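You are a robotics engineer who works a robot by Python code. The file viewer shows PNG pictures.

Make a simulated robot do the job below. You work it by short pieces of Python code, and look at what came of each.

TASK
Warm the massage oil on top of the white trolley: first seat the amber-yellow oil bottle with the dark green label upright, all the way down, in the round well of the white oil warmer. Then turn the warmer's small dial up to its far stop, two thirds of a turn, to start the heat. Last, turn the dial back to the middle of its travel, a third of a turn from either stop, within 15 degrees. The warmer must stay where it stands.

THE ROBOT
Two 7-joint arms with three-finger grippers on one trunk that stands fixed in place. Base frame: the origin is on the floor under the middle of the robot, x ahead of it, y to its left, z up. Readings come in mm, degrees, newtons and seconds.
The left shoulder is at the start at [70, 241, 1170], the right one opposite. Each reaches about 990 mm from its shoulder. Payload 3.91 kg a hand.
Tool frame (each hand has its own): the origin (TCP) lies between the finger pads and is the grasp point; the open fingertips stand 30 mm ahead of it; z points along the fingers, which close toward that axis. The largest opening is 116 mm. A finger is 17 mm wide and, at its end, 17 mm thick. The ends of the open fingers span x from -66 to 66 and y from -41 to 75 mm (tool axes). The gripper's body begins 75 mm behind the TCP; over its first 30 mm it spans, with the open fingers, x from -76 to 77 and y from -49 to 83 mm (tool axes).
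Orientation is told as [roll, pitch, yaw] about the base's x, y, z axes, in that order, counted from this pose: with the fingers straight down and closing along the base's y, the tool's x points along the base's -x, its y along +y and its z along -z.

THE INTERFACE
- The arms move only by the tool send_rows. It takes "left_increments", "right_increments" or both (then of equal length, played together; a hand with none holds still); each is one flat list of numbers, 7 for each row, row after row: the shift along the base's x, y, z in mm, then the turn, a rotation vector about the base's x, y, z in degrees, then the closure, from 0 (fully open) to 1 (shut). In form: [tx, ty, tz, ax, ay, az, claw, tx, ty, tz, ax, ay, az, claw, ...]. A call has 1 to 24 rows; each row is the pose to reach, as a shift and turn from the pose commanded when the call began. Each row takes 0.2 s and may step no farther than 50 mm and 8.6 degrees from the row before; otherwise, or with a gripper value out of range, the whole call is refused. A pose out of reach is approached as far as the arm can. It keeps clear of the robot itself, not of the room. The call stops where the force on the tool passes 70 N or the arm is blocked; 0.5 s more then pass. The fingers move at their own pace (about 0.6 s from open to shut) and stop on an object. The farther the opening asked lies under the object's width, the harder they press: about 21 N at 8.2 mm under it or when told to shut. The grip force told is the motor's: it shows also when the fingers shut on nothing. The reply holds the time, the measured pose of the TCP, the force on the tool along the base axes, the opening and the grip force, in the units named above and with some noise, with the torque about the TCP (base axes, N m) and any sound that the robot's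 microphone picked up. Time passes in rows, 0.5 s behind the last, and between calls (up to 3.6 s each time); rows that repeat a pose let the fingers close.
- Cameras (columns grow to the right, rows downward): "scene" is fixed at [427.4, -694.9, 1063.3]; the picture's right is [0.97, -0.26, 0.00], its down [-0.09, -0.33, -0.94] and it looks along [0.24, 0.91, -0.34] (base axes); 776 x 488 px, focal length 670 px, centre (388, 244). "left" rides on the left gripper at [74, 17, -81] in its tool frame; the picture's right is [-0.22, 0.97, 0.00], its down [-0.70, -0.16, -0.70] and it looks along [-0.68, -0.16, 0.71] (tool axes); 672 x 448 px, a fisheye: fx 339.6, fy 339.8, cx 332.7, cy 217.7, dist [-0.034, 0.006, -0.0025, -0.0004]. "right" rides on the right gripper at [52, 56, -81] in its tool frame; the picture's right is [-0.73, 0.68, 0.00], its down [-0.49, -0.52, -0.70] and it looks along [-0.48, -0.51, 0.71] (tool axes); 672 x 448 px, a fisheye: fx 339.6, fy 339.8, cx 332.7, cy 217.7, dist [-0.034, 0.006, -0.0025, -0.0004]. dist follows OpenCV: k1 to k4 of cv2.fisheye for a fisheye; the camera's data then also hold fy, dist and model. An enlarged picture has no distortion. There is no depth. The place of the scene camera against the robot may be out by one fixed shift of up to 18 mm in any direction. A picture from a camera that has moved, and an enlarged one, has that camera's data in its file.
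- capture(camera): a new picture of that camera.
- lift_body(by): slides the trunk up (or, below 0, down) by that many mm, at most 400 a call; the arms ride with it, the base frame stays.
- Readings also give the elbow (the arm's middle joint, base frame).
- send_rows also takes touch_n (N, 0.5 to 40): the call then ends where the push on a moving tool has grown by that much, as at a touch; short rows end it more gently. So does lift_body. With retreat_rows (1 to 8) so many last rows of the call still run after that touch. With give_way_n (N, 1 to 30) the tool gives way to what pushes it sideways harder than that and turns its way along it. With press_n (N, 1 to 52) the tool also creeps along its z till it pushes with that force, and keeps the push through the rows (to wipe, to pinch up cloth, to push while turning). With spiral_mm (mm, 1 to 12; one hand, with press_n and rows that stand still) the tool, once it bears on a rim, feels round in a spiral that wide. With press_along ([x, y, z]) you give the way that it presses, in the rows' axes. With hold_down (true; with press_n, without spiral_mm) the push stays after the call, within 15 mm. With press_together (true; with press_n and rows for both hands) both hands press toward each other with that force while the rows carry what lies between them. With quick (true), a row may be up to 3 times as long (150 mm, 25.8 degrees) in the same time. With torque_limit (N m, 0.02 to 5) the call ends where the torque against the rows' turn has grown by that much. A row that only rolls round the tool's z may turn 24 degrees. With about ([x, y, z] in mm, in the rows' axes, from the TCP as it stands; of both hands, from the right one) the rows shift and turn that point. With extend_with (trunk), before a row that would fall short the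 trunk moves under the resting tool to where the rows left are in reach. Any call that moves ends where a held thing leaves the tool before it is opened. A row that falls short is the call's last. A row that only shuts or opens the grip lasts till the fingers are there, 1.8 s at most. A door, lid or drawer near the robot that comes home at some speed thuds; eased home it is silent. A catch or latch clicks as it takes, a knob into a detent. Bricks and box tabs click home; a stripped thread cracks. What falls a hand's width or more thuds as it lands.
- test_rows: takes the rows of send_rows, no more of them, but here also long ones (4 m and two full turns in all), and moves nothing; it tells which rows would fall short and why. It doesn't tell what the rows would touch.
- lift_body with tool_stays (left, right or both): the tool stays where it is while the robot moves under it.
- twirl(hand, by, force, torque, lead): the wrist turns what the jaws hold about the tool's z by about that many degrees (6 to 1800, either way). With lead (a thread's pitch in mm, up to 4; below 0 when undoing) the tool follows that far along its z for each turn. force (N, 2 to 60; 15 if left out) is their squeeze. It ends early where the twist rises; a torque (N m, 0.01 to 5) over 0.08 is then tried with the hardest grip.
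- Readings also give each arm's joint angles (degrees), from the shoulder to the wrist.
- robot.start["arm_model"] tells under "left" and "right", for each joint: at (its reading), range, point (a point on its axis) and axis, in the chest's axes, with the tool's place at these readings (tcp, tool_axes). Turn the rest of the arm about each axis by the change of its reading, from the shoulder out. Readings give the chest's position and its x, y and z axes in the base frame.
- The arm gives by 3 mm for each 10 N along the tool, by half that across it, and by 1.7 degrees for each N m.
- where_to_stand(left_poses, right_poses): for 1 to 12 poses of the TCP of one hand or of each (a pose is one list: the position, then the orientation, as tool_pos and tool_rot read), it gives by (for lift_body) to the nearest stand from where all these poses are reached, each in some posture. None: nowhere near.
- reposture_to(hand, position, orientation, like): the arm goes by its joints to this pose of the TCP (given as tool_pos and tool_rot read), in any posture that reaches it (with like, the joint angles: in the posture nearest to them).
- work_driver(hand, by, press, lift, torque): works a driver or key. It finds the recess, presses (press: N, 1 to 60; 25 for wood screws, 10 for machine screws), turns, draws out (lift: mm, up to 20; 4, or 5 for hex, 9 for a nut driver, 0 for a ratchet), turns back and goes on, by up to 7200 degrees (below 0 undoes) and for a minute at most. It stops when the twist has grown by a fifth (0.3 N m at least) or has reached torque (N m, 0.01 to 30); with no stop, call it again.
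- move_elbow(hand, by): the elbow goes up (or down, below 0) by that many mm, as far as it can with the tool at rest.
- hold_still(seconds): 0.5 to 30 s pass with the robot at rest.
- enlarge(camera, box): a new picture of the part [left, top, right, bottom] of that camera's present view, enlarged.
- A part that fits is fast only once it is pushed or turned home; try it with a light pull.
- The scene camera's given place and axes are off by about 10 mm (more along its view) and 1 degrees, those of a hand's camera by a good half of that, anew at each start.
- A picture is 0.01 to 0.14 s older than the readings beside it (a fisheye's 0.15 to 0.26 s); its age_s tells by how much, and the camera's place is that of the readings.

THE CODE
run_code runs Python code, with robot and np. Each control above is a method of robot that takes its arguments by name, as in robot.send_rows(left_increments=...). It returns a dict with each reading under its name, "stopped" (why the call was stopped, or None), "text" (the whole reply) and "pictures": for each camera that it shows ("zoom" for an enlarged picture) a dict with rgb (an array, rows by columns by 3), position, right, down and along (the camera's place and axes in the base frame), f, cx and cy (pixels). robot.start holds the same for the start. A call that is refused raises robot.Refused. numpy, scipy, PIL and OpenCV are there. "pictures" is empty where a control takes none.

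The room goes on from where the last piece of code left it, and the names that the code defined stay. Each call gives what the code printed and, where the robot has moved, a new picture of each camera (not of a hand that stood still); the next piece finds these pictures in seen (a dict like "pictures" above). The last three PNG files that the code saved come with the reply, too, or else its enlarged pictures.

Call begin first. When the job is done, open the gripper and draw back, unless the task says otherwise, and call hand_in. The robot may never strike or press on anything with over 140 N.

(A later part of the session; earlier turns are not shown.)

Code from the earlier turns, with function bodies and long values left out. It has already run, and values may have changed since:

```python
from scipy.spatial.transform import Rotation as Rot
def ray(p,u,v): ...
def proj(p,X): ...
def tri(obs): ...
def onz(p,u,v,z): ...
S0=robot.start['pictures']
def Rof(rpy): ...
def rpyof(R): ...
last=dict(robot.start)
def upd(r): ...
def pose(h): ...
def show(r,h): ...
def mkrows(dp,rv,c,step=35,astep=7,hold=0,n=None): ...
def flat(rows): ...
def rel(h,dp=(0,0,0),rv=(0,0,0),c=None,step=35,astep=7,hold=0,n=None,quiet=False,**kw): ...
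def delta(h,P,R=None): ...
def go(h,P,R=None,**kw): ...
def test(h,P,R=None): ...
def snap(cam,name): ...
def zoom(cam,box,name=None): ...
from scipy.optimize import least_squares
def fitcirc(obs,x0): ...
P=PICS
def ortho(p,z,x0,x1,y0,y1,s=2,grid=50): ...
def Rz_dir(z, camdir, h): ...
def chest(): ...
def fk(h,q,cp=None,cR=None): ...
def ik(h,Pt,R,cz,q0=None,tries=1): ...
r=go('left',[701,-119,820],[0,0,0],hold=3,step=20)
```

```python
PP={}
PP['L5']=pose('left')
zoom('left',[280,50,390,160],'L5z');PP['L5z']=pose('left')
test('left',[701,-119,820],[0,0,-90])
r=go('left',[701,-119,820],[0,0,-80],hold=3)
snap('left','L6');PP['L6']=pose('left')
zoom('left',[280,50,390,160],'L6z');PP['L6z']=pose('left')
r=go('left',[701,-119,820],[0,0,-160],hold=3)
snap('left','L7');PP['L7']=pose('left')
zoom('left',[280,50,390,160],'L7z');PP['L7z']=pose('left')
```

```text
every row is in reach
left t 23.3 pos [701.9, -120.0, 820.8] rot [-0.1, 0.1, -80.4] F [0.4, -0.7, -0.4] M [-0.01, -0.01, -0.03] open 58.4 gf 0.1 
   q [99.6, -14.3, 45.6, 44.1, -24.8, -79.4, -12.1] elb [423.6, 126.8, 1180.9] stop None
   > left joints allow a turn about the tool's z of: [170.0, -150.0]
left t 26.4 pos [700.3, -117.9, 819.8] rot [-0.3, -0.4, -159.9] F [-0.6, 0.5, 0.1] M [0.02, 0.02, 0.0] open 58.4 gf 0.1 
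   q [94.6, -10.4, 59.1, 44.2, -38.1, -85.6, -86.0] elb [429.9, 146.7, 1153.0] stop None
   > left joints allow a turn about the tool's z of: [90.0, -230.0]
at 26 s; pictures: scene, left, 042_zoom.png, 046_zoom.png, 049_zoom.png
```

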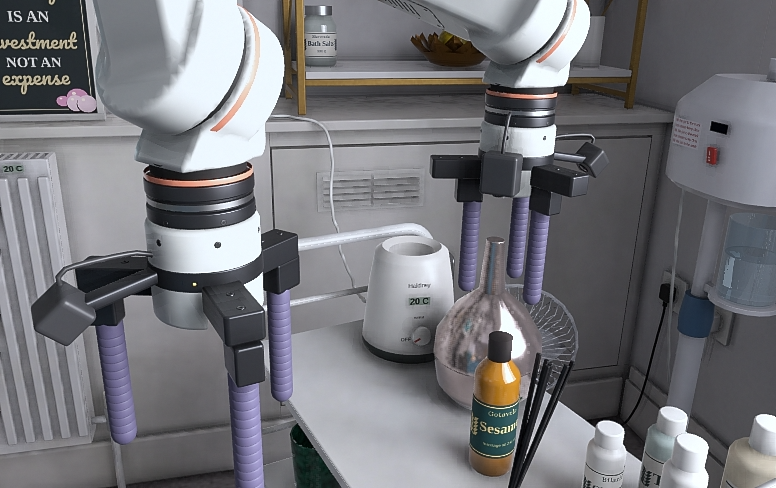

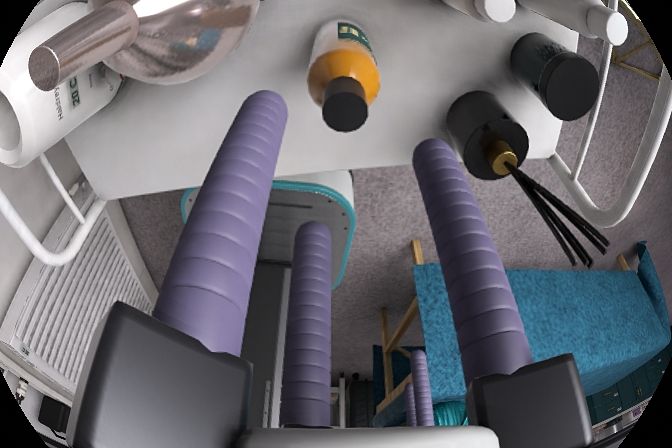

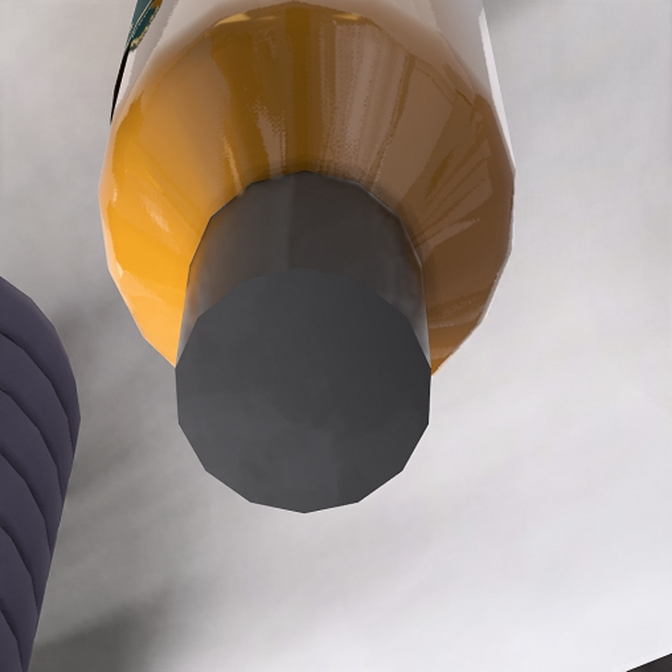

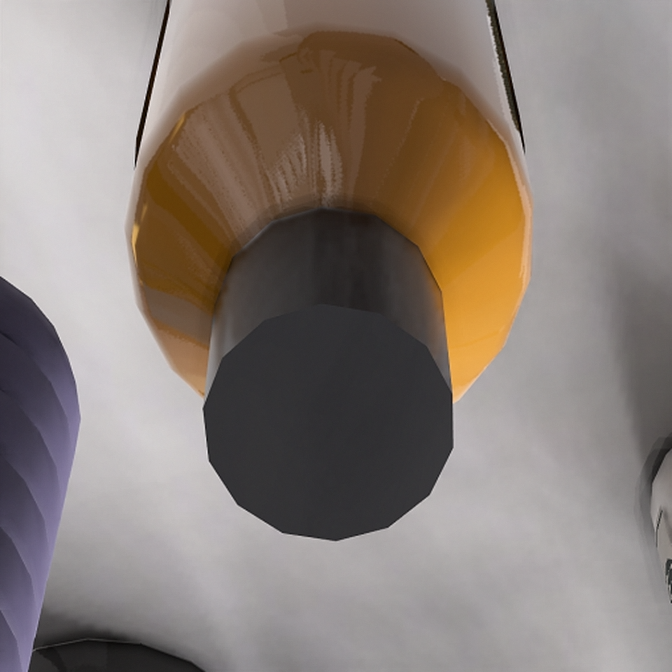

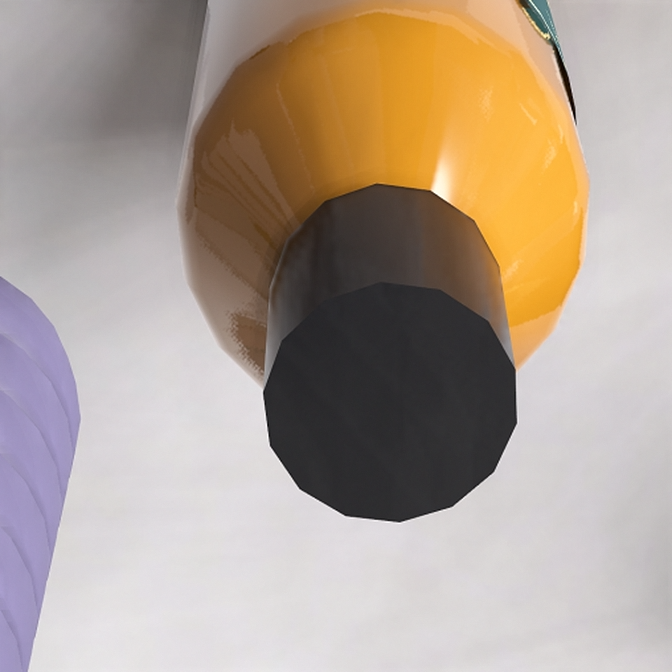

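```python
def corr(p,h,e,Rt):
    q=dict(p);dR=Rot.from_rotvec(Rt@np.radians(e[3:])).as_matrix()
    q['position']=np.array(p['position'])+Rt@e[:3]
    for k in('right','down','along'): q[k]=dR@np.array(p[k])
    return q
def camR(p): return np.c_[p['right'],p['down'],p['along']]
# corrections are expressed in the (unzoomed) camera's axes
BASE={'L1z':'L1','L2z':'L2','L3z':'L3','L5z':'L5','L6z':'L6','L7z':'L7','R2z':'R2'}
P['S']=S0['scene']
def cp_(name,E):
    h={'L':0,'R':1,'S':2}[name[0]]
    return corr(P[name],h,E[h],camR(P[BASE.get(name,name)]))
OBS={'cap':[('L5z',304,390),('L6z',329,421),('L7z',391,401),('L1',183,310),('L2',192,294),('L3',137,238),('R2z',237,549),('S',501,335.5)],
 'vase':[('L2z',27,503),('L3z',30,509),('L5',591,205),('L7',44,68),('S',496,239)],
 'dial':[('L1z',270,288),('L2z',169,215),('L3z',263,230),('S',421.5,336)],
 'rim':[('L1z',478,396),('S',411,245.5)],
 'corner':[('L1',414,37),('L2',449,41),('R2',585,232),('S',252,345)]}
del OBS['rim']
def bundle(OBS,verbose=True):
    names=list(OBS)
    X0=np.concatenate([tri([(P[n],u,v) for n,u,v in OBS[k]])[0] for k in names])
    def f(x):
        E=x[:18].reshape(3,6);out=list((E/np.array([[3,3,3,.4,.4,.4]]*2+[[10,10,10,.8,.8,.8]])).ravel())
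        for i,k in enumerate(names):
            X=x[18+3*i:21+3*i]
            for n,u,v in OBS[k]:
                o,d=ray(cp_(n,E),u,v);dist=np.linalg.norm(X-o)
                out+=list(np.cross(X-o,d)/(0.6+dist*(0.002 if n.endswith('z') or n=='S' else 0.004))/(3 if k=='corner' else 1))
        return out
    s=least_squares(f,np.r_[np.zeros(18),X0],loss='soft_l1')
    E=s.x[:18].reshape(3,6);XX={k:s.x[18+3*i:21+3*i] for i,k in enumerate(names)}
    if verbose:
        print(E)
        for k in names:
            print(k,XX[k],[(n,round(float(np.linalg.norm(np.cross(XX[k]-ray(cp_(n,E),u,v)[0],ray(cp_(n,E),u,v)[1]))),1)) for n,u,v in OBS[k]])
    return E,XX
E,XX=bundle(OBS)
C=lambda n:cp_(n,E)
print('rim outer',fitcirc([(C('L1z'),[(372,400),(470,314),(584,390),(478,482),(400,345),(540,455),(548,332),(400,458)]),(C('L2z'),[(294,250),(405,142),(400,362),(320,185),(325,328),(480,332)]),(C('L3z'),[(372,215),(510,84),(500,341),(410,122),(410,306),(600,300),(580,105)])],[694,174,730,40]))
print('rim inner',fitcirc([(C('L1z'),[(394,388),(475,326),(553,382),(470,447)]),(C('L2z'),[(314,243),(400,165),(395,319),(480,255)]),(C('L3z'),[(399,213),(500,119),(495,310),(596,215)])],[694,174,730,30]))
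cz=XX['cap'][2]
print('cap dia',np.linalg.norm(onz(C('L7z'),263,401,cz)-onz(C('L7z'),518,401,cz)))
def prof(n,u,v,ax):
    o,d=ray(C(n),u,v);t=((np.array(ax[:2])-o[:2])@d[:2])/(d[:2]@d[:2]);X=o+t*d
    return np.array([np.hypot(*(X[:2]-ax[:2])),X[2]])
for uv in[(196,462),(277,462),(195,545),(280,547),(160,395),(309,400),(164,125),(292,115)]: print(uv,prof('R2z',*uv,XX['cap']))
```

```text
[[-2.2  -1.98 -2.65  0.3  -0.16 -0.16]
 [-1.82  2.35 -0.31 -0.34 -0.29  0.13]
 [-2.46  0.25  4.49  0.01  0.01 -0.49]]
cap [ 698.57 -122.85  737.83] [('L5z', 0.2), ('L6z', 0.1), ('L7z', 0.1), ('L1', 1.2), ('L2', 2.0), ('L3', 1.1), ('R2z', 0.5), ('S', 0.1)]
vase [745.17  11.58 793.19] [('L2z', 0.6), ('L3z', 0.2), ('L5', 0.3), ('L7', 0.3), ('S', 1.8)]
dial [680.36  79.69 636.5 ] [('L1z', 1.9), ('L2z', 1.4), ('L3z', 0.3), ('S', 1.5)]
corner [460.58 204.55 583.77] [('L1', 6.2), ('L2', 5.8), ('R2', 7.3), ('S', 2.1)]
rim outer (array([688.26, 166.5 , 737.68,  42.38]), np.float64(3.22051475312999))
rim inner (array([687.41, 166.21, 729.76,  31.79]), np.float64(1.8724759918167742))
cap dia 24.907206725962237
(196, 462) [ 11.56 711.9 ]
(277, 462) [ 13.09 712.3 ]
(195, 545) [ 11.93 736.29]
(280, 547) [ 12.77 737.18]
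(160, 395) [ 22.86 690.82]
(309, 400) [ 24.03 693.31]
(164, 125) [ 23.06 585.37]
(292, 115) [ 24.9  582.15]
at 26 s; pictures: none, as the robot has not moved
```

```python
r=go('left',[698.6,-122.8,810],[0,0,-20],hold=2)
r=go('left',[698.6,-122.8,775],[0,0,-20],hold=2,step=15)
r=go('left',[698.6,-122.8,741],[0,0,-20],hold=2,step=8,touch_n=5)
snap('left','L8');
zoom('scene',[430,250,590,410]);
zoom('right',[290,290,400,400]);
```

```text
left t 30.9 pos [698.5, -124.0, 810.8] rot [0.5, 0.4, -20.1] F [0.1, -0.9, -0.7] M [0.02, 0.05, 0.02] open 58.4 gf 0.1 
   q [100.9, -18.4, 35.6, 42.9, -14.5, -76.0, 43.8] elb [416.0, 104.0, 1186.5] stop None
   > left joints allow a turn about the tool's z of: [230.0, -130.0]
left t 32.0 pos [698.6, -121.0, 775.5] rot [-0.1, 0.1, -20.2] F [-1.1, -0.8, 0.3] M [0.0, 0.0, -0.01] open 58.4 gf 0.0 
   q [97.2, -18.9, 34.0, 40.9, -15.8, -73.1, 42.0] elb [415.4, 99.9, 1162.3] stop None
   > left joints allow a turn about the tool's z of: [230.0, -130.0]
left t 34.0 pos [697.7, -123.9, 739.7] rot [0.0, 0.1, -19.7] F [-0.4, 0.0, -0.1] M [0.0, 0.03, 0.01] open 58.4 gf 0.1 
   q [91.7, -20.6, 32.2, 35.1, -16.1, -73.0, 41.2] elb [409.8, 95.9, 1128.6] stop None
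   > left joints allow a turn about the tool's z of: [220.0, -130.0]
at 34 s; pictures: scene, left, 055_zoom.png, 056_zoom.png
```

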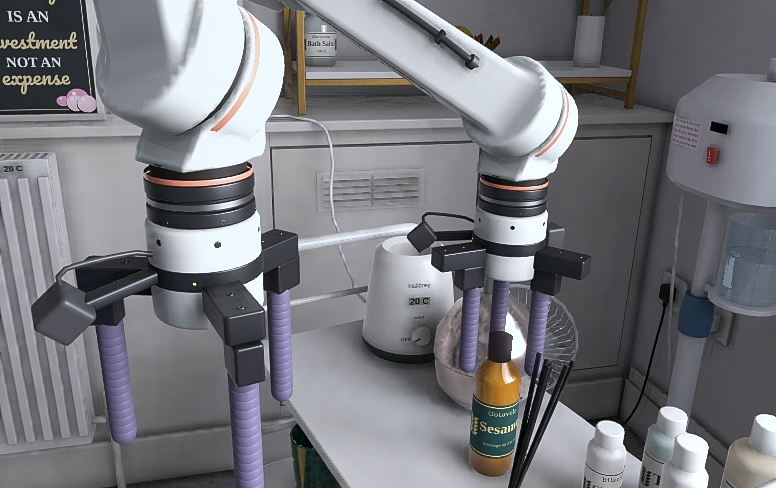

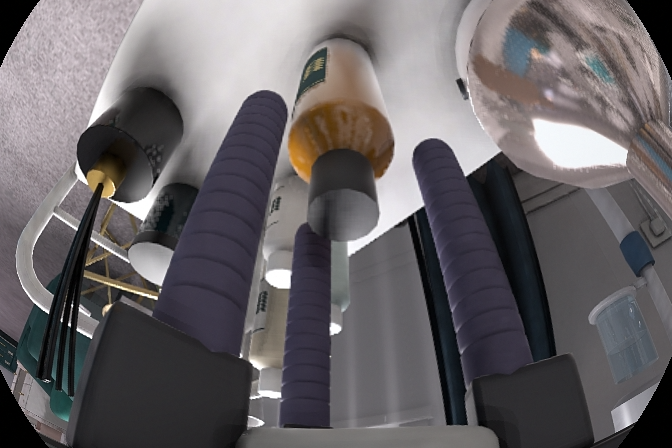

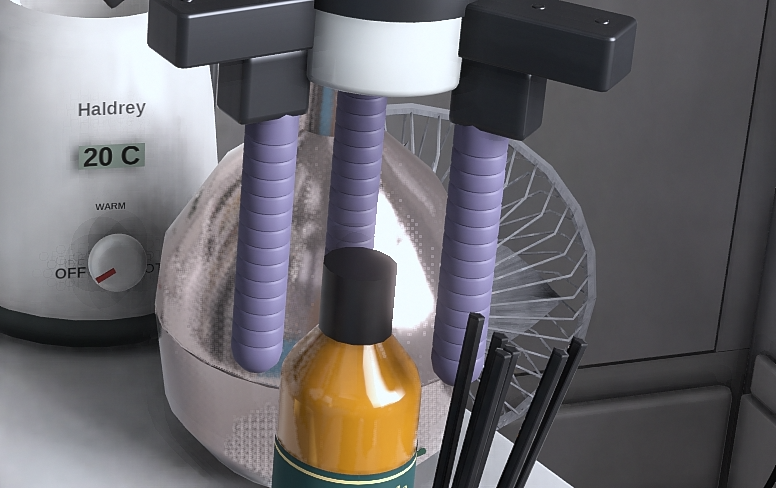

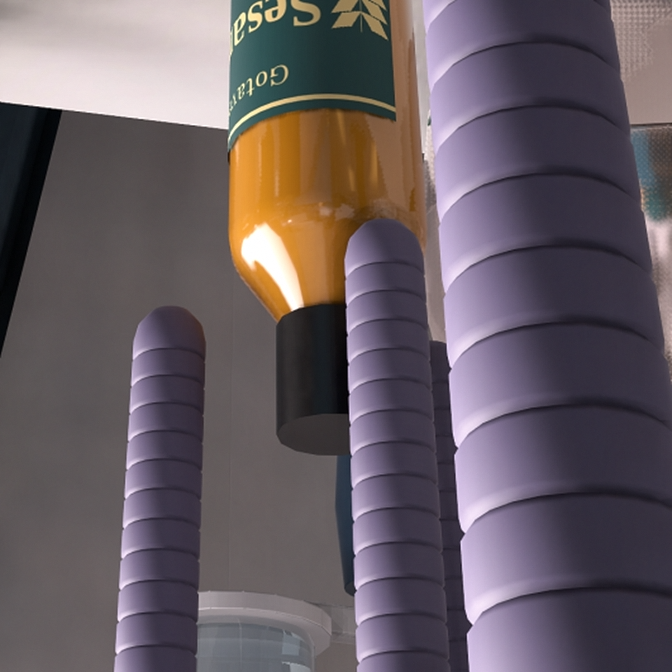

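```python
print(onz(C('L8'),343.5,214,737.5),pose('left')[0])
r=rel('left',[0.7,1,1],hold=1)
r=rel('left',c=0.72,hold=3)
snap('left','L9');print(onz(C('L9'),343.5,214,737.5))
r=rel('left',c=0.79,hold=3)
r=rel('left',c=1.0,hold=4)
```

```text
[ 698.41 -122.71  737.5 ] [ 697.7 -123.9  739.7]
left t 34.5 pos [700.0, -123.2, 742.5] rot [0.0, 0.1, -19.7] F [0.5, -0.9, -0.2] M [0.02, 0.01, 0.01] open 58.4 gf 0.2 
   q [91.6, -20.6, 32.2, 34.8, -16.1, -73.2, 41.1] elb [408.8, 97.7, 1128.5] stop None
   > left joints allow a turn about the tool's z of: [220.0, -130.0]
left t 35.7 pos [699.3, -121.6, 740.4] rot [0.1, -0.3, -19.8] F [0.4, 0.3, -0.7] M [-0.01, 0.01, -0.01] open 32.6 gf 0.2 
   q [92.3, -20.3, 32.1, 36.3, -16.5, -71.9, 41.1] elb [411.3, 97.5, 1129.5] stop None
   > left joints allow a turn about the tool's z of: [220.0, -130.0]
[ 700.4  -122.22  737.5 ]
left t 36.9 pos [699.0, -122.0, 740.4] rot [0.1, -0.2, -19.8] F [0.8, 0.0, -1.0] M [-0.01, -0.01, 0.02] open 24.9 gf 0.9 
   q [92.2, -20.4, 32.1, 36.1, -16.4, -72.2, 41.2] elb [411.3, 97.5, 1129.5] stop None
   > left joints allow a turn about the tool's z of: [220.0, -130.0]
left t 38.5 pos [699.2, -121.6, 740.5] rot [0.1, -0.2, -19.6] F [0.6, -1.2, 0.6] M [-0.04, 0.0, 0.01] open 24.5 gf 19.8 
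   q [92.0, -20.4, 32.1, 35.7, -16.2, -72.5, 41.2] elb [411.6, 96.5, 1131.0] stop None
   > left joints allow a turn about the tool's z of: [220.0, -130.0]
at 39 s; pictures: scene, left
```

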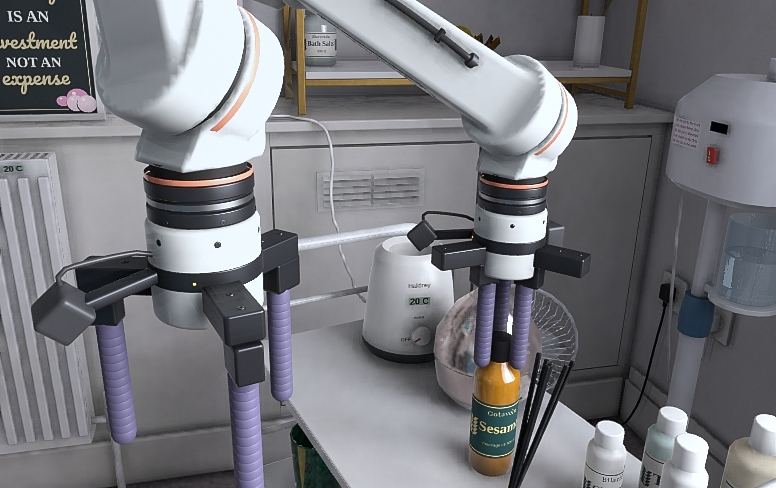

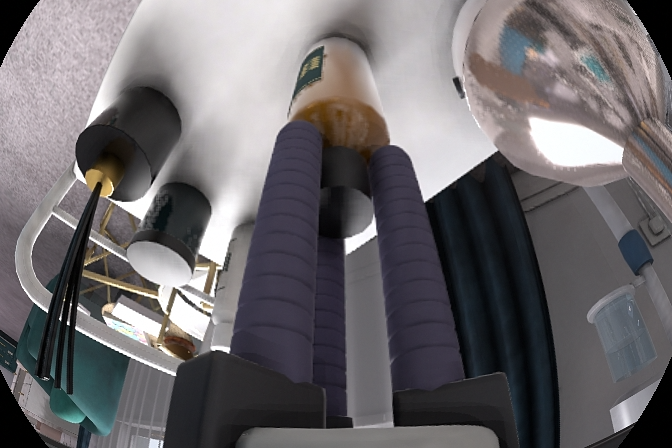

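```python
r=rel('left',[0,0,30],step=8,hold=4)
r=go('left',[660,-110,860],step=20,hold=1)
r=go('left',[640,-60,930],step=20,hold=4)
```

```text
left t 40.2 pos [699.4, -123.9, 771.4] rot [0.1, -0.1, -19.6] F [-0.1, 0.4, -3.0] M [-0.01, -0.02, -0.01] open 24.5 gf 19.7 
   q [96.5, -18.8, 35.0, 40.3, -17.2, -73.6, 43.1] elb [416.3, 101.0, 1156.4] stop None
   > left joints allow a turn about the tool's z of: [230.0, -130.0]
left t 41.8 pos [660.3, -108.8, 859.5] rot [0.1, -0.1, -19.6] F [-0.1, 0.1, -1.4] M [0.0, -0.03, 0.0] open 24.5 gf 19.5 
   q [113.6, -12.8, 38.5, 62.6, -16.6, -69.9, 47.8] elb [409.3, 138.5, 1263.1] stop None
   > left joints allow a turn about the tool's z of: [250.0, -70.0]
left t 43.7 pos [640.9, -59.7, 932.4] rot [0.1, -0.2, -19.6] F [0.5, 0.1, -2.1] M [-0.02, 0.0, -0.01] open 24.5 gf 20.1 
   q [125.0, -5.3, 39.4, 75.7, -14.7, -69.9, 47.1] elb [381.9, 185.3, 1334.4] stop None
   > left joints allow a turn about the tool's z of: [280.0, -80.0]
at 44 s; pictures: scene, left
```

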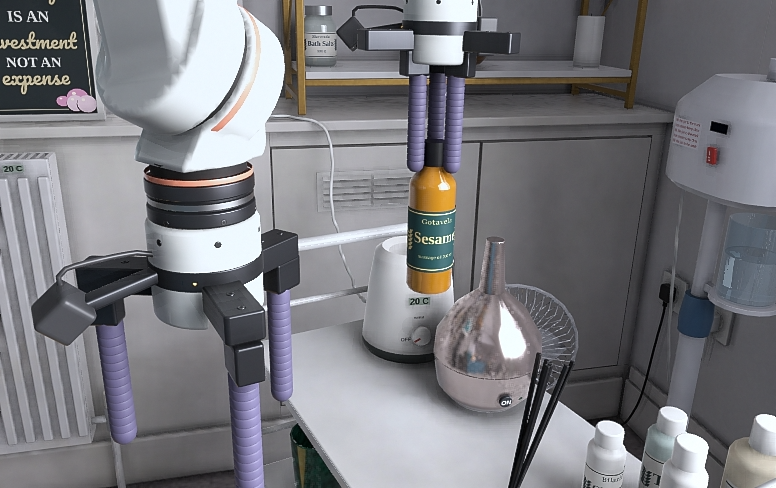

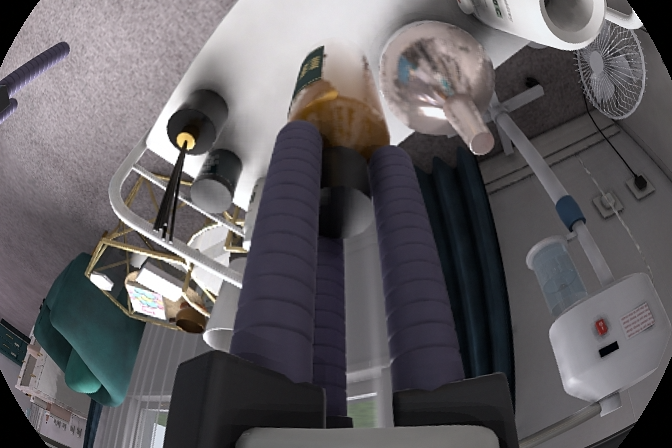

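```python
r=go('left',[640,110,932],[0,0,-20],step=20)
r=go('left',[688,166.3,930],[0,0,-20],step=15,hold=2)
r=go('left',[688,166.3,908],[0,0,-20],step=8,hold=3)
snap('left','L10')
zoom('scene',[350,170,470,290],'Sz10');
zoom('right',[440,320,560,440],'R10z');
zoom('left',[250,0,420,170],'L10z');
```

```text
left t 46.3 pos [639.8, 109.4, 930.8] rot [0.2, -0.2, -20.2] F [-1.1, 0.5, -1.5] M [0.04, 0.01, 0.03] open 24.5 gf 19.7 
   q [130.6, 13.2, 32.7, 91.0, -23.4, -64.6, 37.6] elb [361.2, 309.7, 1357.1] stop None
   > left joints allow a turn about the tool's z of: [270.0, -160.0]
left t 47.9 pos [687.1, 167.1, 927.8] rot [-0.4, -0.1, -20.2] F [-0.2, -0.6, -2.6] M [0.01, 0.06, -0.03] open 24.5 gf 19.6 
   q [126.3, 17.3, 32.0, 81.9, -22.4, -69.7, 30.9] elb [375.3, 335.5, 1334.6] stop None
   > left joints allow a turn about the tool's z of: [230.0, -180.0]
left t 49.1 pos [687.9, 165.4, 909.1] rot [0.2, 0.3, -19.7] F [0.0, -0.4, -2.3] M [0.02, 0.04, -0.03] open 24.5 gf 19.9 
   q [124.7, 16.3, 31.2, 81.3, -23.1, -68.2, 31.0] elb [381.1, 327.8, 1325.0] stop None
   > left joints allow a turn about the tool's z of: [230.0, -180.0]
at 49 s; pictures: scene, left, 072_zoom.png, 073_zoom.png, 074_zoom.png
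```

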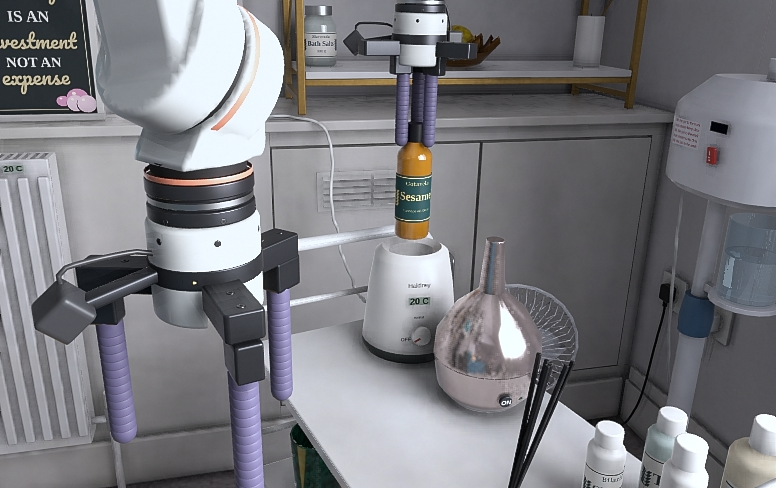

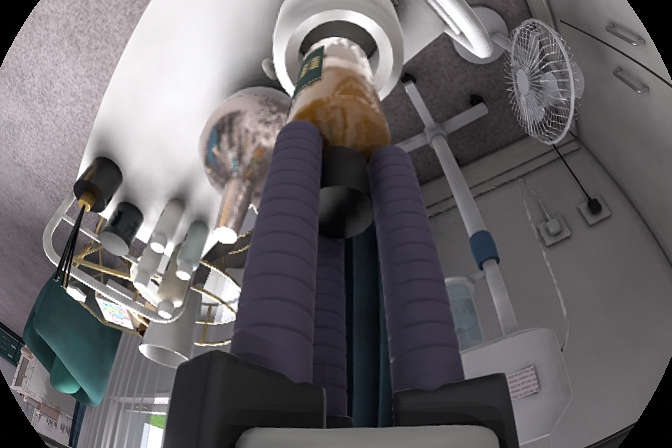

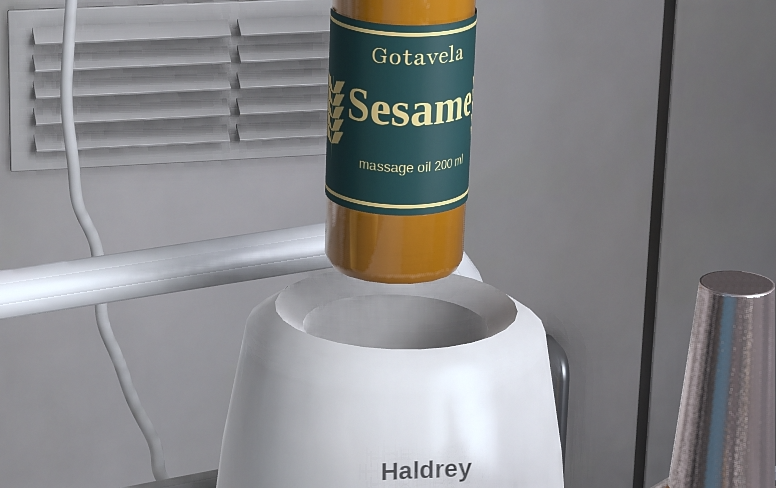

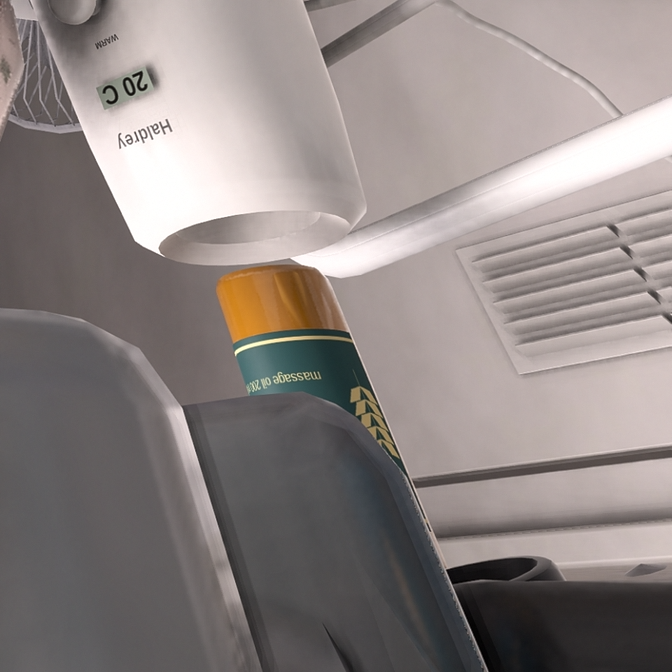

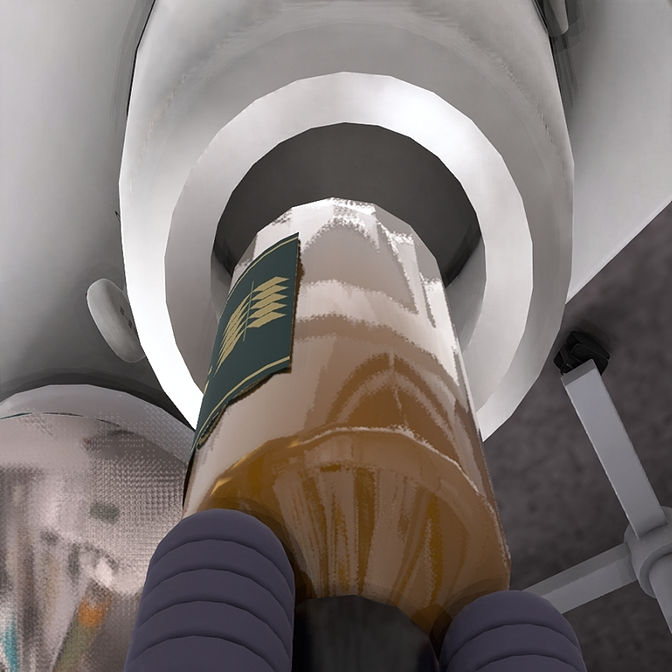

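```python
r=rel('left',[0.3,1.5,-25],step=5,hold=1,touch_n=3)
if not r['stopped']:
    r=rel('left',[0,0,-90],step=5,hold=2,touch_n=3)
```

```text
left t 50.7 pos [688.7, 167.3, 884.7] rot [0.1, 0.3, -19.7] F [-0.2, 0.0, -1.9] M [-0.05, -0.01, 0.0] open 24.5 gf 19.9 
   q [122.0, 16.5, 31.5, 80.9, -25.5, -66.1, 31.1] elb [388.8, 329.9, 1312.6] stop None
   > left joints allow a turn about the tool's z of: [230.0, -180.0]
left t 54.9 pos [689.3, 166.8, 793.9] rot [0.2, 0.3, -19.7] F [0.7, 0.8, -1.7] M [-0.02, 0.02, 0.04] open 24.5 gf 19.9 
   q [113.3, 14.5, 29.7, 78.0, -30.3, -57.8, 29.1] elb [413.7, 316.4, 1259.8] stop None
   > left joints allow a turn about the tool's z of: [220.0, -190.0]
at 55 s; pictures: scene, left
```

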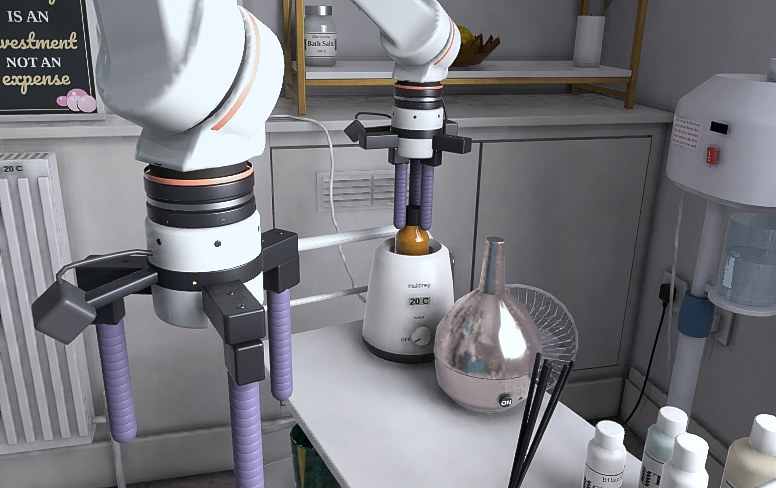

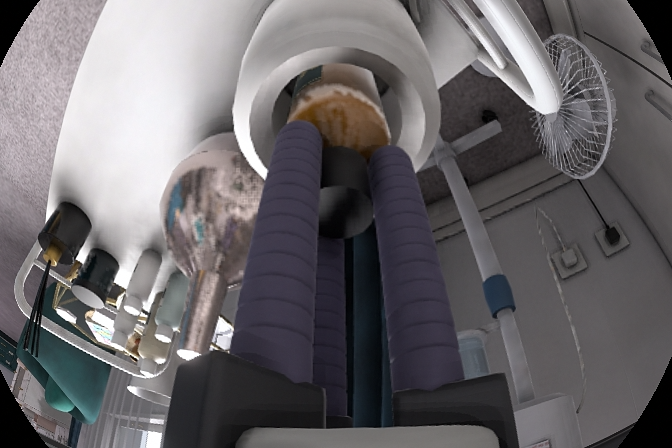

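```python
r=rel('left',[-0.5,0,-33],step=1.5,touch_n=3.5)
r=upd(robot.hold_still(seconds=1));show(r,'left')
zoom('scene',[350,190,470,310]);
```

```text
left t 57.7 pos [688.6, 166.7, 780.2] rot [0.1, 0.3, -19.7] F [-0.5, 0.6, -2.7] M [0.01, 0.0, 0.01] open 24.5 gf 20.2 
   q [112.2, 14.0, 29.3, 77.5, -30.6, -56.6, 28.7] elb [416.5, 314.6, 1249.8] stop stopped in row 11 (left hand): the force on the tool changed by as much as was asked; the commanded pose now lies on the row's line, as far along as the tool got
   > left joints allow a turn about the tool's z of: [220.0, -190.0]
   > stopped in row 11 (left hand): the force on the tool changed by as much as was asked; the commanded pose now lies on the row's line, as far along as the tool got
left t 58.7 pos [688.6, 166.7, 780.4] rot [0.1, 0.3, -19.7] F [0.0, 0.6, -2.1] M [-0.01, 0.01, -0.01] open 24.5 gf 20.4 
   q [112.2, 14.0, 29.3, 77.5, -30.6, -56.6, 28.7] elb [416.5, 314.6, 1249.8] stop None
at 59 s; pictures: scene, left, 081_zoom.png
```

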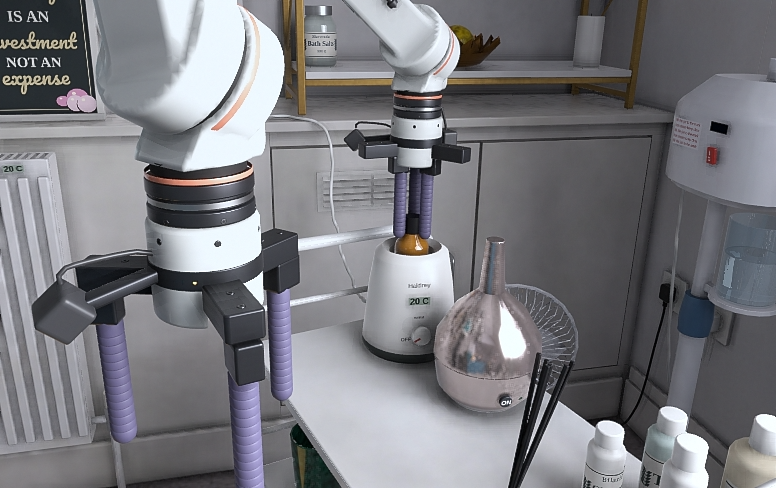

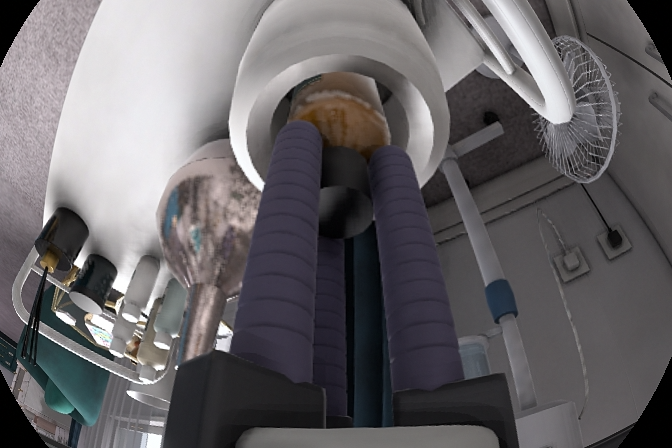

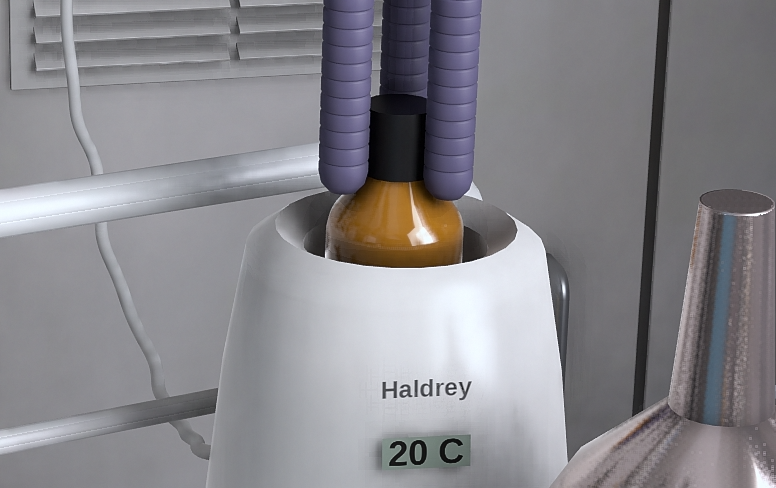

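```python
r=rel('left',[0,0,-1],hold=4)
r=rel('left',[0,0,-1],hold=4)
```

```text
left t 59.8 pos [688.6, 166.9, 780.1] rot [0.1, 0.3, -19.7] F [-0.5, -0.5, 0.8] M [-0.02, -0.05, 0.0] open 24.5 gf 20.2 
   q [112.1, 14.0, 29.3, 77.4, -30.6, -56.6, 28.6] elb [416.5, 314.6, 1249.8] stop None
   > left joints allow a turn about the tool's z of: [220.0, -190.0]
left t 60.9 pos [688.0, 166.9, 781.2] rot [0.0, 0.1, -19.8] F [0.8, -0.6, 3.0] M [-0.08, -0.16, 0.0] open 24.5 gf 20.3 
   q [112.3, 14.1, 29.2, 77.8, -30.9, -56.0, 28.7] elb [420.9, 316.0, 1252.2] stop None
   > left joints allow a turn about the tool's z of: [220.0, -190.0]
at 61 s; pictures: scene
```

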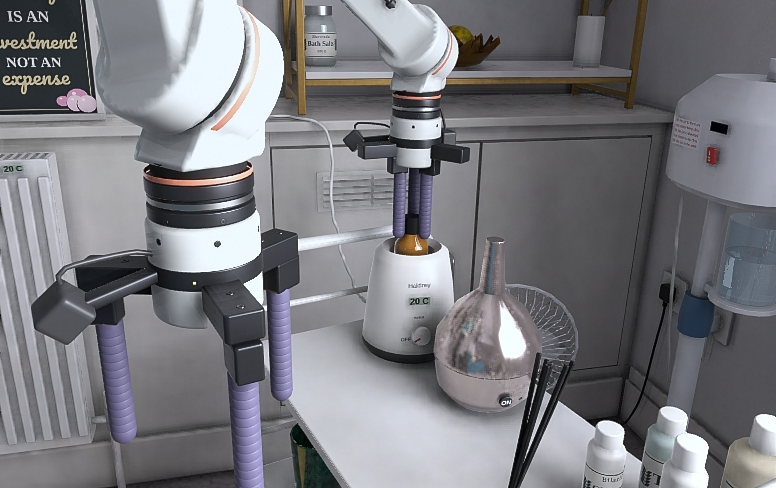

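```python
r=rel('left',[0,0,0.8],hold=1)
r=rel('left',c=0.55,hold=4)
r=rel('left',[0,0,90],step=15,hold=2)
snap('left','L11')
zoom('left',[230,0,440,210],'L11z');
zoom('scene',[350,190,470,310],'Sz11');
zoom('scene',[415,225,585,425],'Sv');
```

```text
left t 61.7 pos [687.8, 167.3, 781.3] rot [0.1, 0.3, -19.8] F [-0.1, 0.4, 0.5] M [-0.01, -0.05, 0.02] open 24.5 gf 19.9 
   q [112.3, 14.2, 29.2, 77.7, -30.7, -56.3, 28.6] elb [415.2, 316.0, 1249.7] stop None
   > left joints allow a turn about the tool's z of: [220.0, -190.0]
left t 63.3 pos [687.2, 166.5, 780.2] rot [0.0, 0.4, -19.8] F [-0.1, 0.2, 0.6] M [0.02, -0.01, 0.01] open 52.7 gf 0.1 
   q [112.1, 14.0, 29.2, 77.7, -30.7, -56.3, 28.7] elb [417.1, 311.6, 1250.2] stop None
   > left joints allow a turn about the tool's z of: [220.0, -190.0]
left t 65.1 pos [688.5, 166.0, 870.4] rot [0.1, 0.3, -19.7] F [0.0, 0.7, -0.1] M [-0.01, -0.02, -0.01] open 52.7 gf 0.1 
   q [121.3, 16.0, 30.7, 81.0, -25.7, -64.4, 30.4] elb [394.1, 326.3, 1305.4] stop None
   > left joints allow a turn about the tool's z of: [230.0, -180.0]
at 65 s; pictures: scene, left, 090_zoom.png, 091_zoom.png, 092_zoom.png
```

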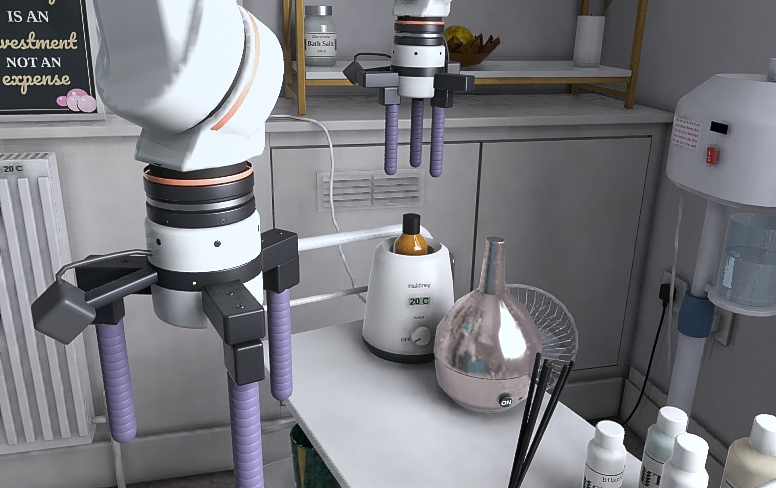

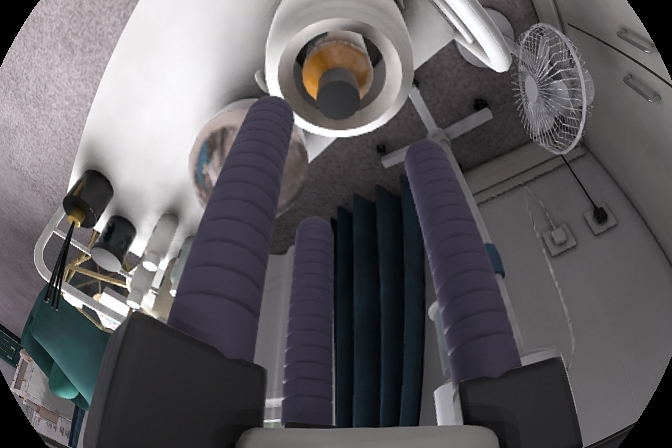

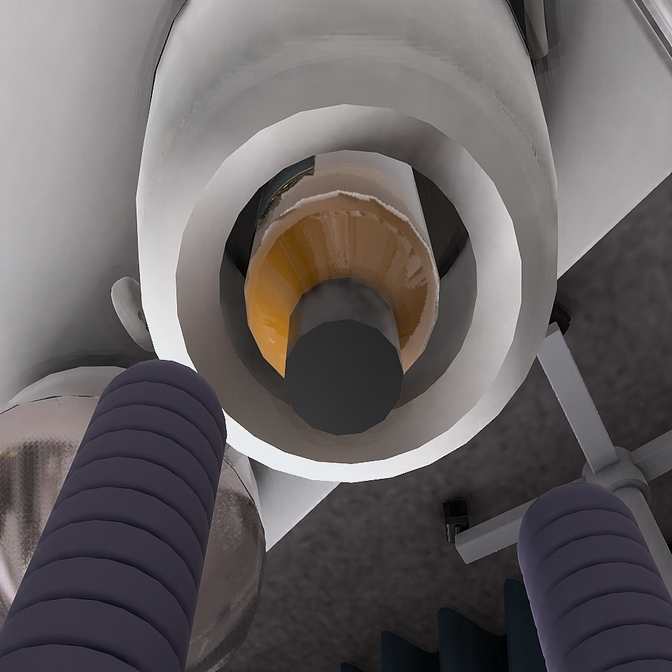

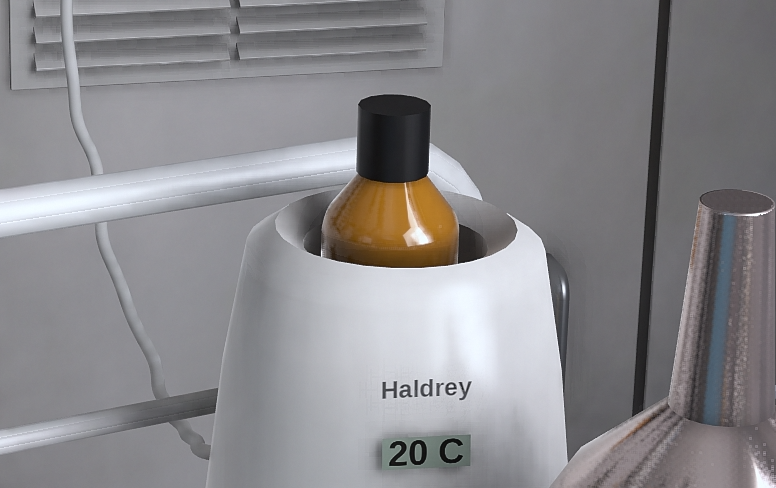

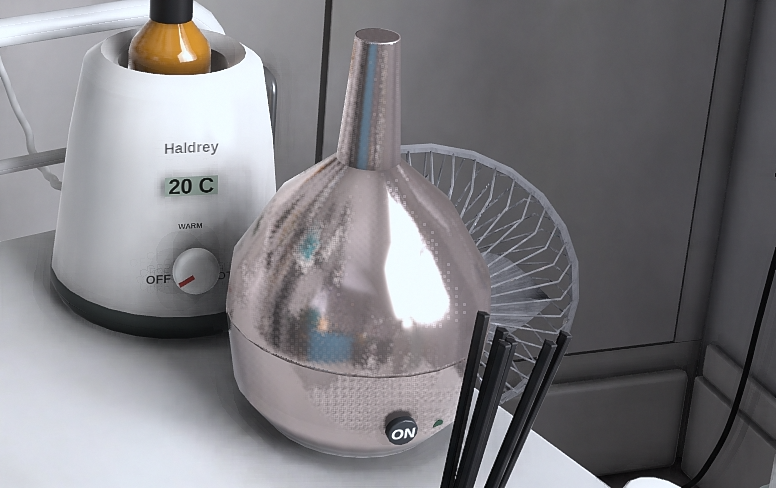

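```python
BASE.update({'L10z':'L10','L11z':'L11','Sv':'S','Sz11':'S','Sz10':'S','R10z':'R2'})
ax=XX['vase']
for uv in[(354,37),(400,37),(337,162),(401,162),(300,175),(270,200),(245,238),(230,270),(226,300),(229,325),(232,380),(250,415),(440,185),(465,215),(485,260),(490,300)]: print(uv,prof('Sv',*uv,ax))
W=np.array([688,166.3])
print('warmer')
for uv in[(84,62),(66,150),(50,275),(50,295),(262,62),(274,150)]: print(uv,prof('Sv',*uv,W))
print('dial edges L3z')
for uv in[(263,208),(266,252),(272,201),(276,257),(282,208),(287,248),(286,215),(288,240),(304,213),(306,240)]: print(uv,onz(C('L3z'),*uv,636.5))
print(fitcirc([(C('L11z'),[(176,280),(345,104),(522,270),(350,462),(215,165),(480,160),(480,400)]),(C('L3z'),[(372,215),(510,84),(500,341),(410,122),(410,306),(600,300),(580,105)]),(C('L2z'),[(294,250),(405,142),(400,362),(320,185),(325,328),(480,332)])],[688,166,738,42]))
```

```text
(354, 37) [  9.87 791.24]
(400, 37) [ 12.47 792.79]
(337, 162) [ 14.55 723.48]
(401, 162) [ 17.42 726.18]
(300, 175) [ 32.87 715.19]
(270, 200) [ 47.55 700.54]
(245, 238) [ 59.61 678.51]
(230, 270) [ 66.78 659.81]
(226, 300) [ 68.31 642.09]
(229, 325) [ 66.26 627.15]
(232, 380) [ 63.59 593.66]
(250, 415) [ 53.17 572.06]
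(440, 185) [ 37.58 715.82]
(465, 215) [ 51.15 701.05]
(485, 260) [ 63.03 677.68]
(490, 300) [ 67.4 655.6]
warmer
(84, 62) [ 50.79 727.39]
(66, 150) [ 61.39 671.79]
(50, 275) [ 71.34 589.  ]
(50, 295) [ 71.42 575.25]
(262, 62) [ 52.9  729.85]
(274, 150) [ 62.11 674.96]
dial edges L3z
(263, 208) [670.49  81.27 636.5 ]
(266, 252) [691.06  79.09 636.5 ]
(272, 201) [668.06  86.   636.5 ]
(276, 257) [694.21  83.37 636.5 ]
(282, 208) [672.1   90.06 636.5 ]
(287, 248) [690.92  89.22 636.5 ]
(286, 215) [675.64  91.36 636.5 ]
(288, 240) [687.3   90.31 636.5 ]
(304, 213) [676.23  99.78 636.5 ]
(306, 240) [688.77  98.64 636.5 ]
(array([688.62, 166.47, 736.17,  42.34]), np.float64(3.5426287241172076))
at 65 s; pictures: none, as the robot has not moved
```

```python
K=np.array([681.3,84.8,636.5]); az=np.radians(-95.3); A=np.array([np.cos(az),np.sin(az),0]) # outward axis
ZT=582.
def revsdf(prof_):
    pr=np.array(prof_,float)
    def f(r,z):
        Pq=np.c_[r,z];a=pr[:-1];b=pr[1:];ab=b-a
        t=np.clip(((Pq[:,None]-a)*ab).sum(2)/(ab*ab).sum(1),0,1)
        d=np.linalg.norm(Pq[:,None]-a-t[...,None]*ab,axis=2).min(1)
        ins=(r<np.interp(z,pr[1:-1,1],pr[1:-1,0]))&(z<pr[-1,1])
        return np.where(ins,-d,d)
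    return f
sv=revsdf([(0,570),(60,570),(65,595),(67,625),(68.5,642),(67,660),(61.5,678),(49.5,701),(35.5,716),(16,725),(11.5,793),(0,793)])
sw=revsdf([(0,570),(71.5,570),(71.5,590),(67,636),(62,673),(52,728),(43,738),(13,752),(13,778),(0,778)])
VC=np.array([745.2,11.6]);WC=np.array([688.4,166.4])
def gpts(h,op):
    pts=[];rho=op/2+8.5
    for a in np.radians([90,210,330]):
        e=np.array([np.cos(a),np.sin(a),0]);t=np.array([-e[1],e[0],0])
        for z in np.linspace(21.5,-68,14): pts.append([*(e*rho+[0,0,z]),8.5,0])
        for z in(-70,-80,-90):
            for s in(-1,1):
                for s2 in(-1,1): pts.append([*(e*(rho+s*9)+t*s2*8+[0,0,z]),3,1])
        for rr in np.linspace(30,81,6):
            for z in(-92,-108):
                for s in(-1,1): pts.append([*(e*rr+t*s*8+[0,0,z]),3,1])
    for a in np.linspace(0,2*np.pi,12,endpoint=False): pts.append([22*np.cos(a),22*np.sin(a),-80,5,1])
    for z in np.linspace(-105,-170,6): pts.append([0,0,z,32,1])
    for z in(-195,-225): pts.append([0,0,z,48,1])
    c=np.array([74,17,0.]) if h=='left' else np.array([52,56,0.]);c/=np.linalg.norm(c)
    pts.append([*(c*84+[0,0,-89]),22,2]);pts.append([*(c*55+[0,0,-105]),14,2])
    return np.array(pts)
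def clear(h,p,R,op):
    g=gpts(h,op);X=g[:,:3]@R.T+p
    dv=sv(np.hypot(*(X[:,:2]-VC).T),X[:,2])-g[:,3]
    dw=sw(np.hypot(*(X[:,:2]-WC).T),X[:,2])-g[:,3]
    dt=X[:,2]-ZT-g[:,3]
    return np.array([dv.min(),dt.min(),dw.min()])
UP=np.array([0,0,1.]);SX=np.cross(A,UP)
print('side',SX)
def dialpose(alpha,phi,roll,d=0,K_=None):
    # phi: 0 = hand off to the -x side, 90 = hand above. roll 0: tool +y finger on the tilt side
    Kk=K if K_ is None else K_
    t=np.cos(np.radians(phi))*SX+np.sin(np.radians(phi))*UP
    al=np.radians(alpha);u=np.cos(al)*A+np.sin(al)*t;z=-u
    y=np.cos(al)*t-np.sin(al)*A;x=np.cross(y,z)
    R=np.c_[x,y,z]@Rot.from_euler('z',roll,degrees=True).as_matrix()
    return Kk+z*(d-21.5),R
for alpha in(20,24,28,32,36,40):
    res=[]
    for roll in range(-120,240,10):
        ok=[phi for phi in range(0,100,3) if (lambda c:c[0]>3 and c[1]>6)(clear('right',*dialpose(alpha,phi,roll),33))]
        if ok: res.append((len(ok),roll,ok[0],ok[-1]))
    res.sort(reverse=True);print(alpha,res[:7])
```

```text
side [-1.    0.09  0.  ]
20 []
24 []
28 [(2, 90, 33, 36), (1, -30, 36, 36)]
32 [(7, 90, 24, 42), (4, -30, 33, 42), (3, 80, 45, 51), (3, -40, 45, 51), (1, 100, 30, 30), (1, -20, 30, 30)]
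36 [(9, 90, 21, 45), (7, 80, 36, 54), (7, -40, 36, 54), (5, 220, 24, 36), (5, 100, 24, 36), (5, -30, 33, 45), (4, -20, 27, 36)]
40 [(12, 210, 18, 51), (12, 90, 18, 51), (9, 80, 33, 57), (8, -30, 30, 51), (8, -40, 36, 57), (7, 220, 21, 39), (7, 100, 21, 39)]
at 65 s; pictures: none, as the robot has not moved
```

```python
OPG=2*((13.1+8.5)/np.cos(np.radians(30))-8.5);print('opening at pinch',OPG)
def pinchpose(alpha,phi,third,d=3,K_=None,off=0):
    Kk=K if K_ is None else K_
    t=np.cos(np.radians(phi))*SX+np.sin(np.radians(phi))*UP
    al=np.radians(alpha);u=np.cos(al)*A+np.sin(al)*t;z=-u
    o=np.sin(al)*A-np.cos(al)*t   # direction of the idle finger
    s=np.cross(z,o);a=np.radians(third)
    x=np.cos(a)*o-np.sin(a)*s;R=np.c_[x,np.cross(z,x),z]
    return Kk+z*(d-21.5)+o*((OPG/2+8.5)/2+off),R
for alpha in(50,60,70,80,90,100):
  for third in(90,330):
    print(alpha,third,[(phi,*[int(round(c)) for c in clear('left',*pinchpose(alpha,phi,third),OPG+8)]) for phi in range(10,101,10)])
```

```text
opening at pinch 32.883063257983665
50 90 [(10, -20, -4, 1), (20, -19, 15, 1), (30, -17, 24, 2), (40, -14, 26, 2), (50, -11, 24, 3), (60, -8, 21, 4), (70, -18, 19, 5), (80, -30, 18, 6), (90, -39, 17, 7), (100, -44, 18, 6)]
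50 330 [(10, -20, -18, 1), (20, -19, -9, 1), (30, -17, 0, 2), (40, -14, 11, 2), (50, -11, 22, 3), (60, -8, 21, 4), (70, -5, 19, 5), (80, -5, 18, 6), (90, -13, 17, 7), (100, -24, 18, 6)]
60 90 [(10, -19, -3, 1), (20, -17, 18, 1), (30, -16, 23, 2), (40, -13, 26, 3), (50, -11, 28, 3), (60, -8, 26, 4), (70, -13, 24, 5), (80, -24, 23, 6), (90, -31, 23, 7), (100, -40, 23, 6)]
60 330 [(10, -19, -14, 1), (20, -17, -2, 1), (30, -16, 11, 2), (40, -13, 25, 3), (50, -11, 28, 3), (60, -8, 26, 4), (70, -4, 24, 5), (80, -4, 23, 6), (90, -6, 23, 7), (100, -14, 23, 6)]
70 90 [(10, -15, -2, 1), (20, -14, 20, 1), (30, -13, 23, 2), (40, -11, 25, 3), (50, -9, 28, 4), (60, -7, 31, 5), (70, -12, 30, 6), (80, -31, 29, 6), (90, -26, 29, 7), (100, -30, 29, 7)]
70 330 [(10, -15, -11, 1), (20, -14, 5, 1), (30, -13, 21, 2), (40, -11, 25, 3), (50, -9, 28, 4), (60, -7, 31, 5), (70, -4, 30, 6), (80, -3, 29, 6), (90, -4, 29, 7), (100, -8, 29, 7)]
80 90 [(10, -10, -2, 1), (20, -10, 20, 2), (30, -9, 23, 2), (40, -8, 25, 3), (50, -7, 28, 4), (60, -5, 31, 5), (70, -4, 35, 6), (80, -17, 36, 7), (90, -16, 36, 7), (100, -18, 36, 7)]
80 330 [(10, -10, -8, 1), (20, -10, 11, 2), (30, -9, 23, 2), (40, -8, 25, 3), (50, -7, 28, 4), (60, -5, 31, 5), (70, -4, 35, 6), (80, -2, 36, 7), (90, -3, 36, 7), (100, -6, 36, 7)]
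90 90 [(10, -4, -2, 2), (20, -4, 20, 2), (30, -4, 23, 3), (40, -4, 25, 3), (50, -3, 28, 4), (60, -3, 31, 5), (70, -2, 35, 6), (80, -2, 39, 7), (90, -2, 43, 8), (100, -6, 39, 7)]
90 330 [(10, -4, -5, 2), (20, -4, 15, 2), (30, -4, 23, 3), (40, -4, 25, 3), (50, -3, 28, 4), (60, -3, 31, 5), (70, -2, 35, 6), (80, -2, 39, 7), (90, -2, 43, 8), (100, -5, 39, 7)]
100 90 [(10, 2, -3, 2), (20, 2, 18, 2), (30, 2, 23, 3), (40, 1, 25, 4), (50, 1, 27, 4), (60, 0, 31, 0), (70, -1, 34, -2), (80, -1, 38, 0), (90, -2, 43, 0), (100, -3, 38, -1)]
100 330 [(10, 2, -3, 2), (20, 2, 18, 2), (30, 2, 23, 3), (40, 1, 25, 4), (50, 1, 27, 4), (60, 0, 31, 0), (70, -1, 34, -2), (80, -1, 38, 0), (90, -2, 43, 0), (100, -3, 38, -1)]
at 65 s; pictures: none, as the robot has not moved
```

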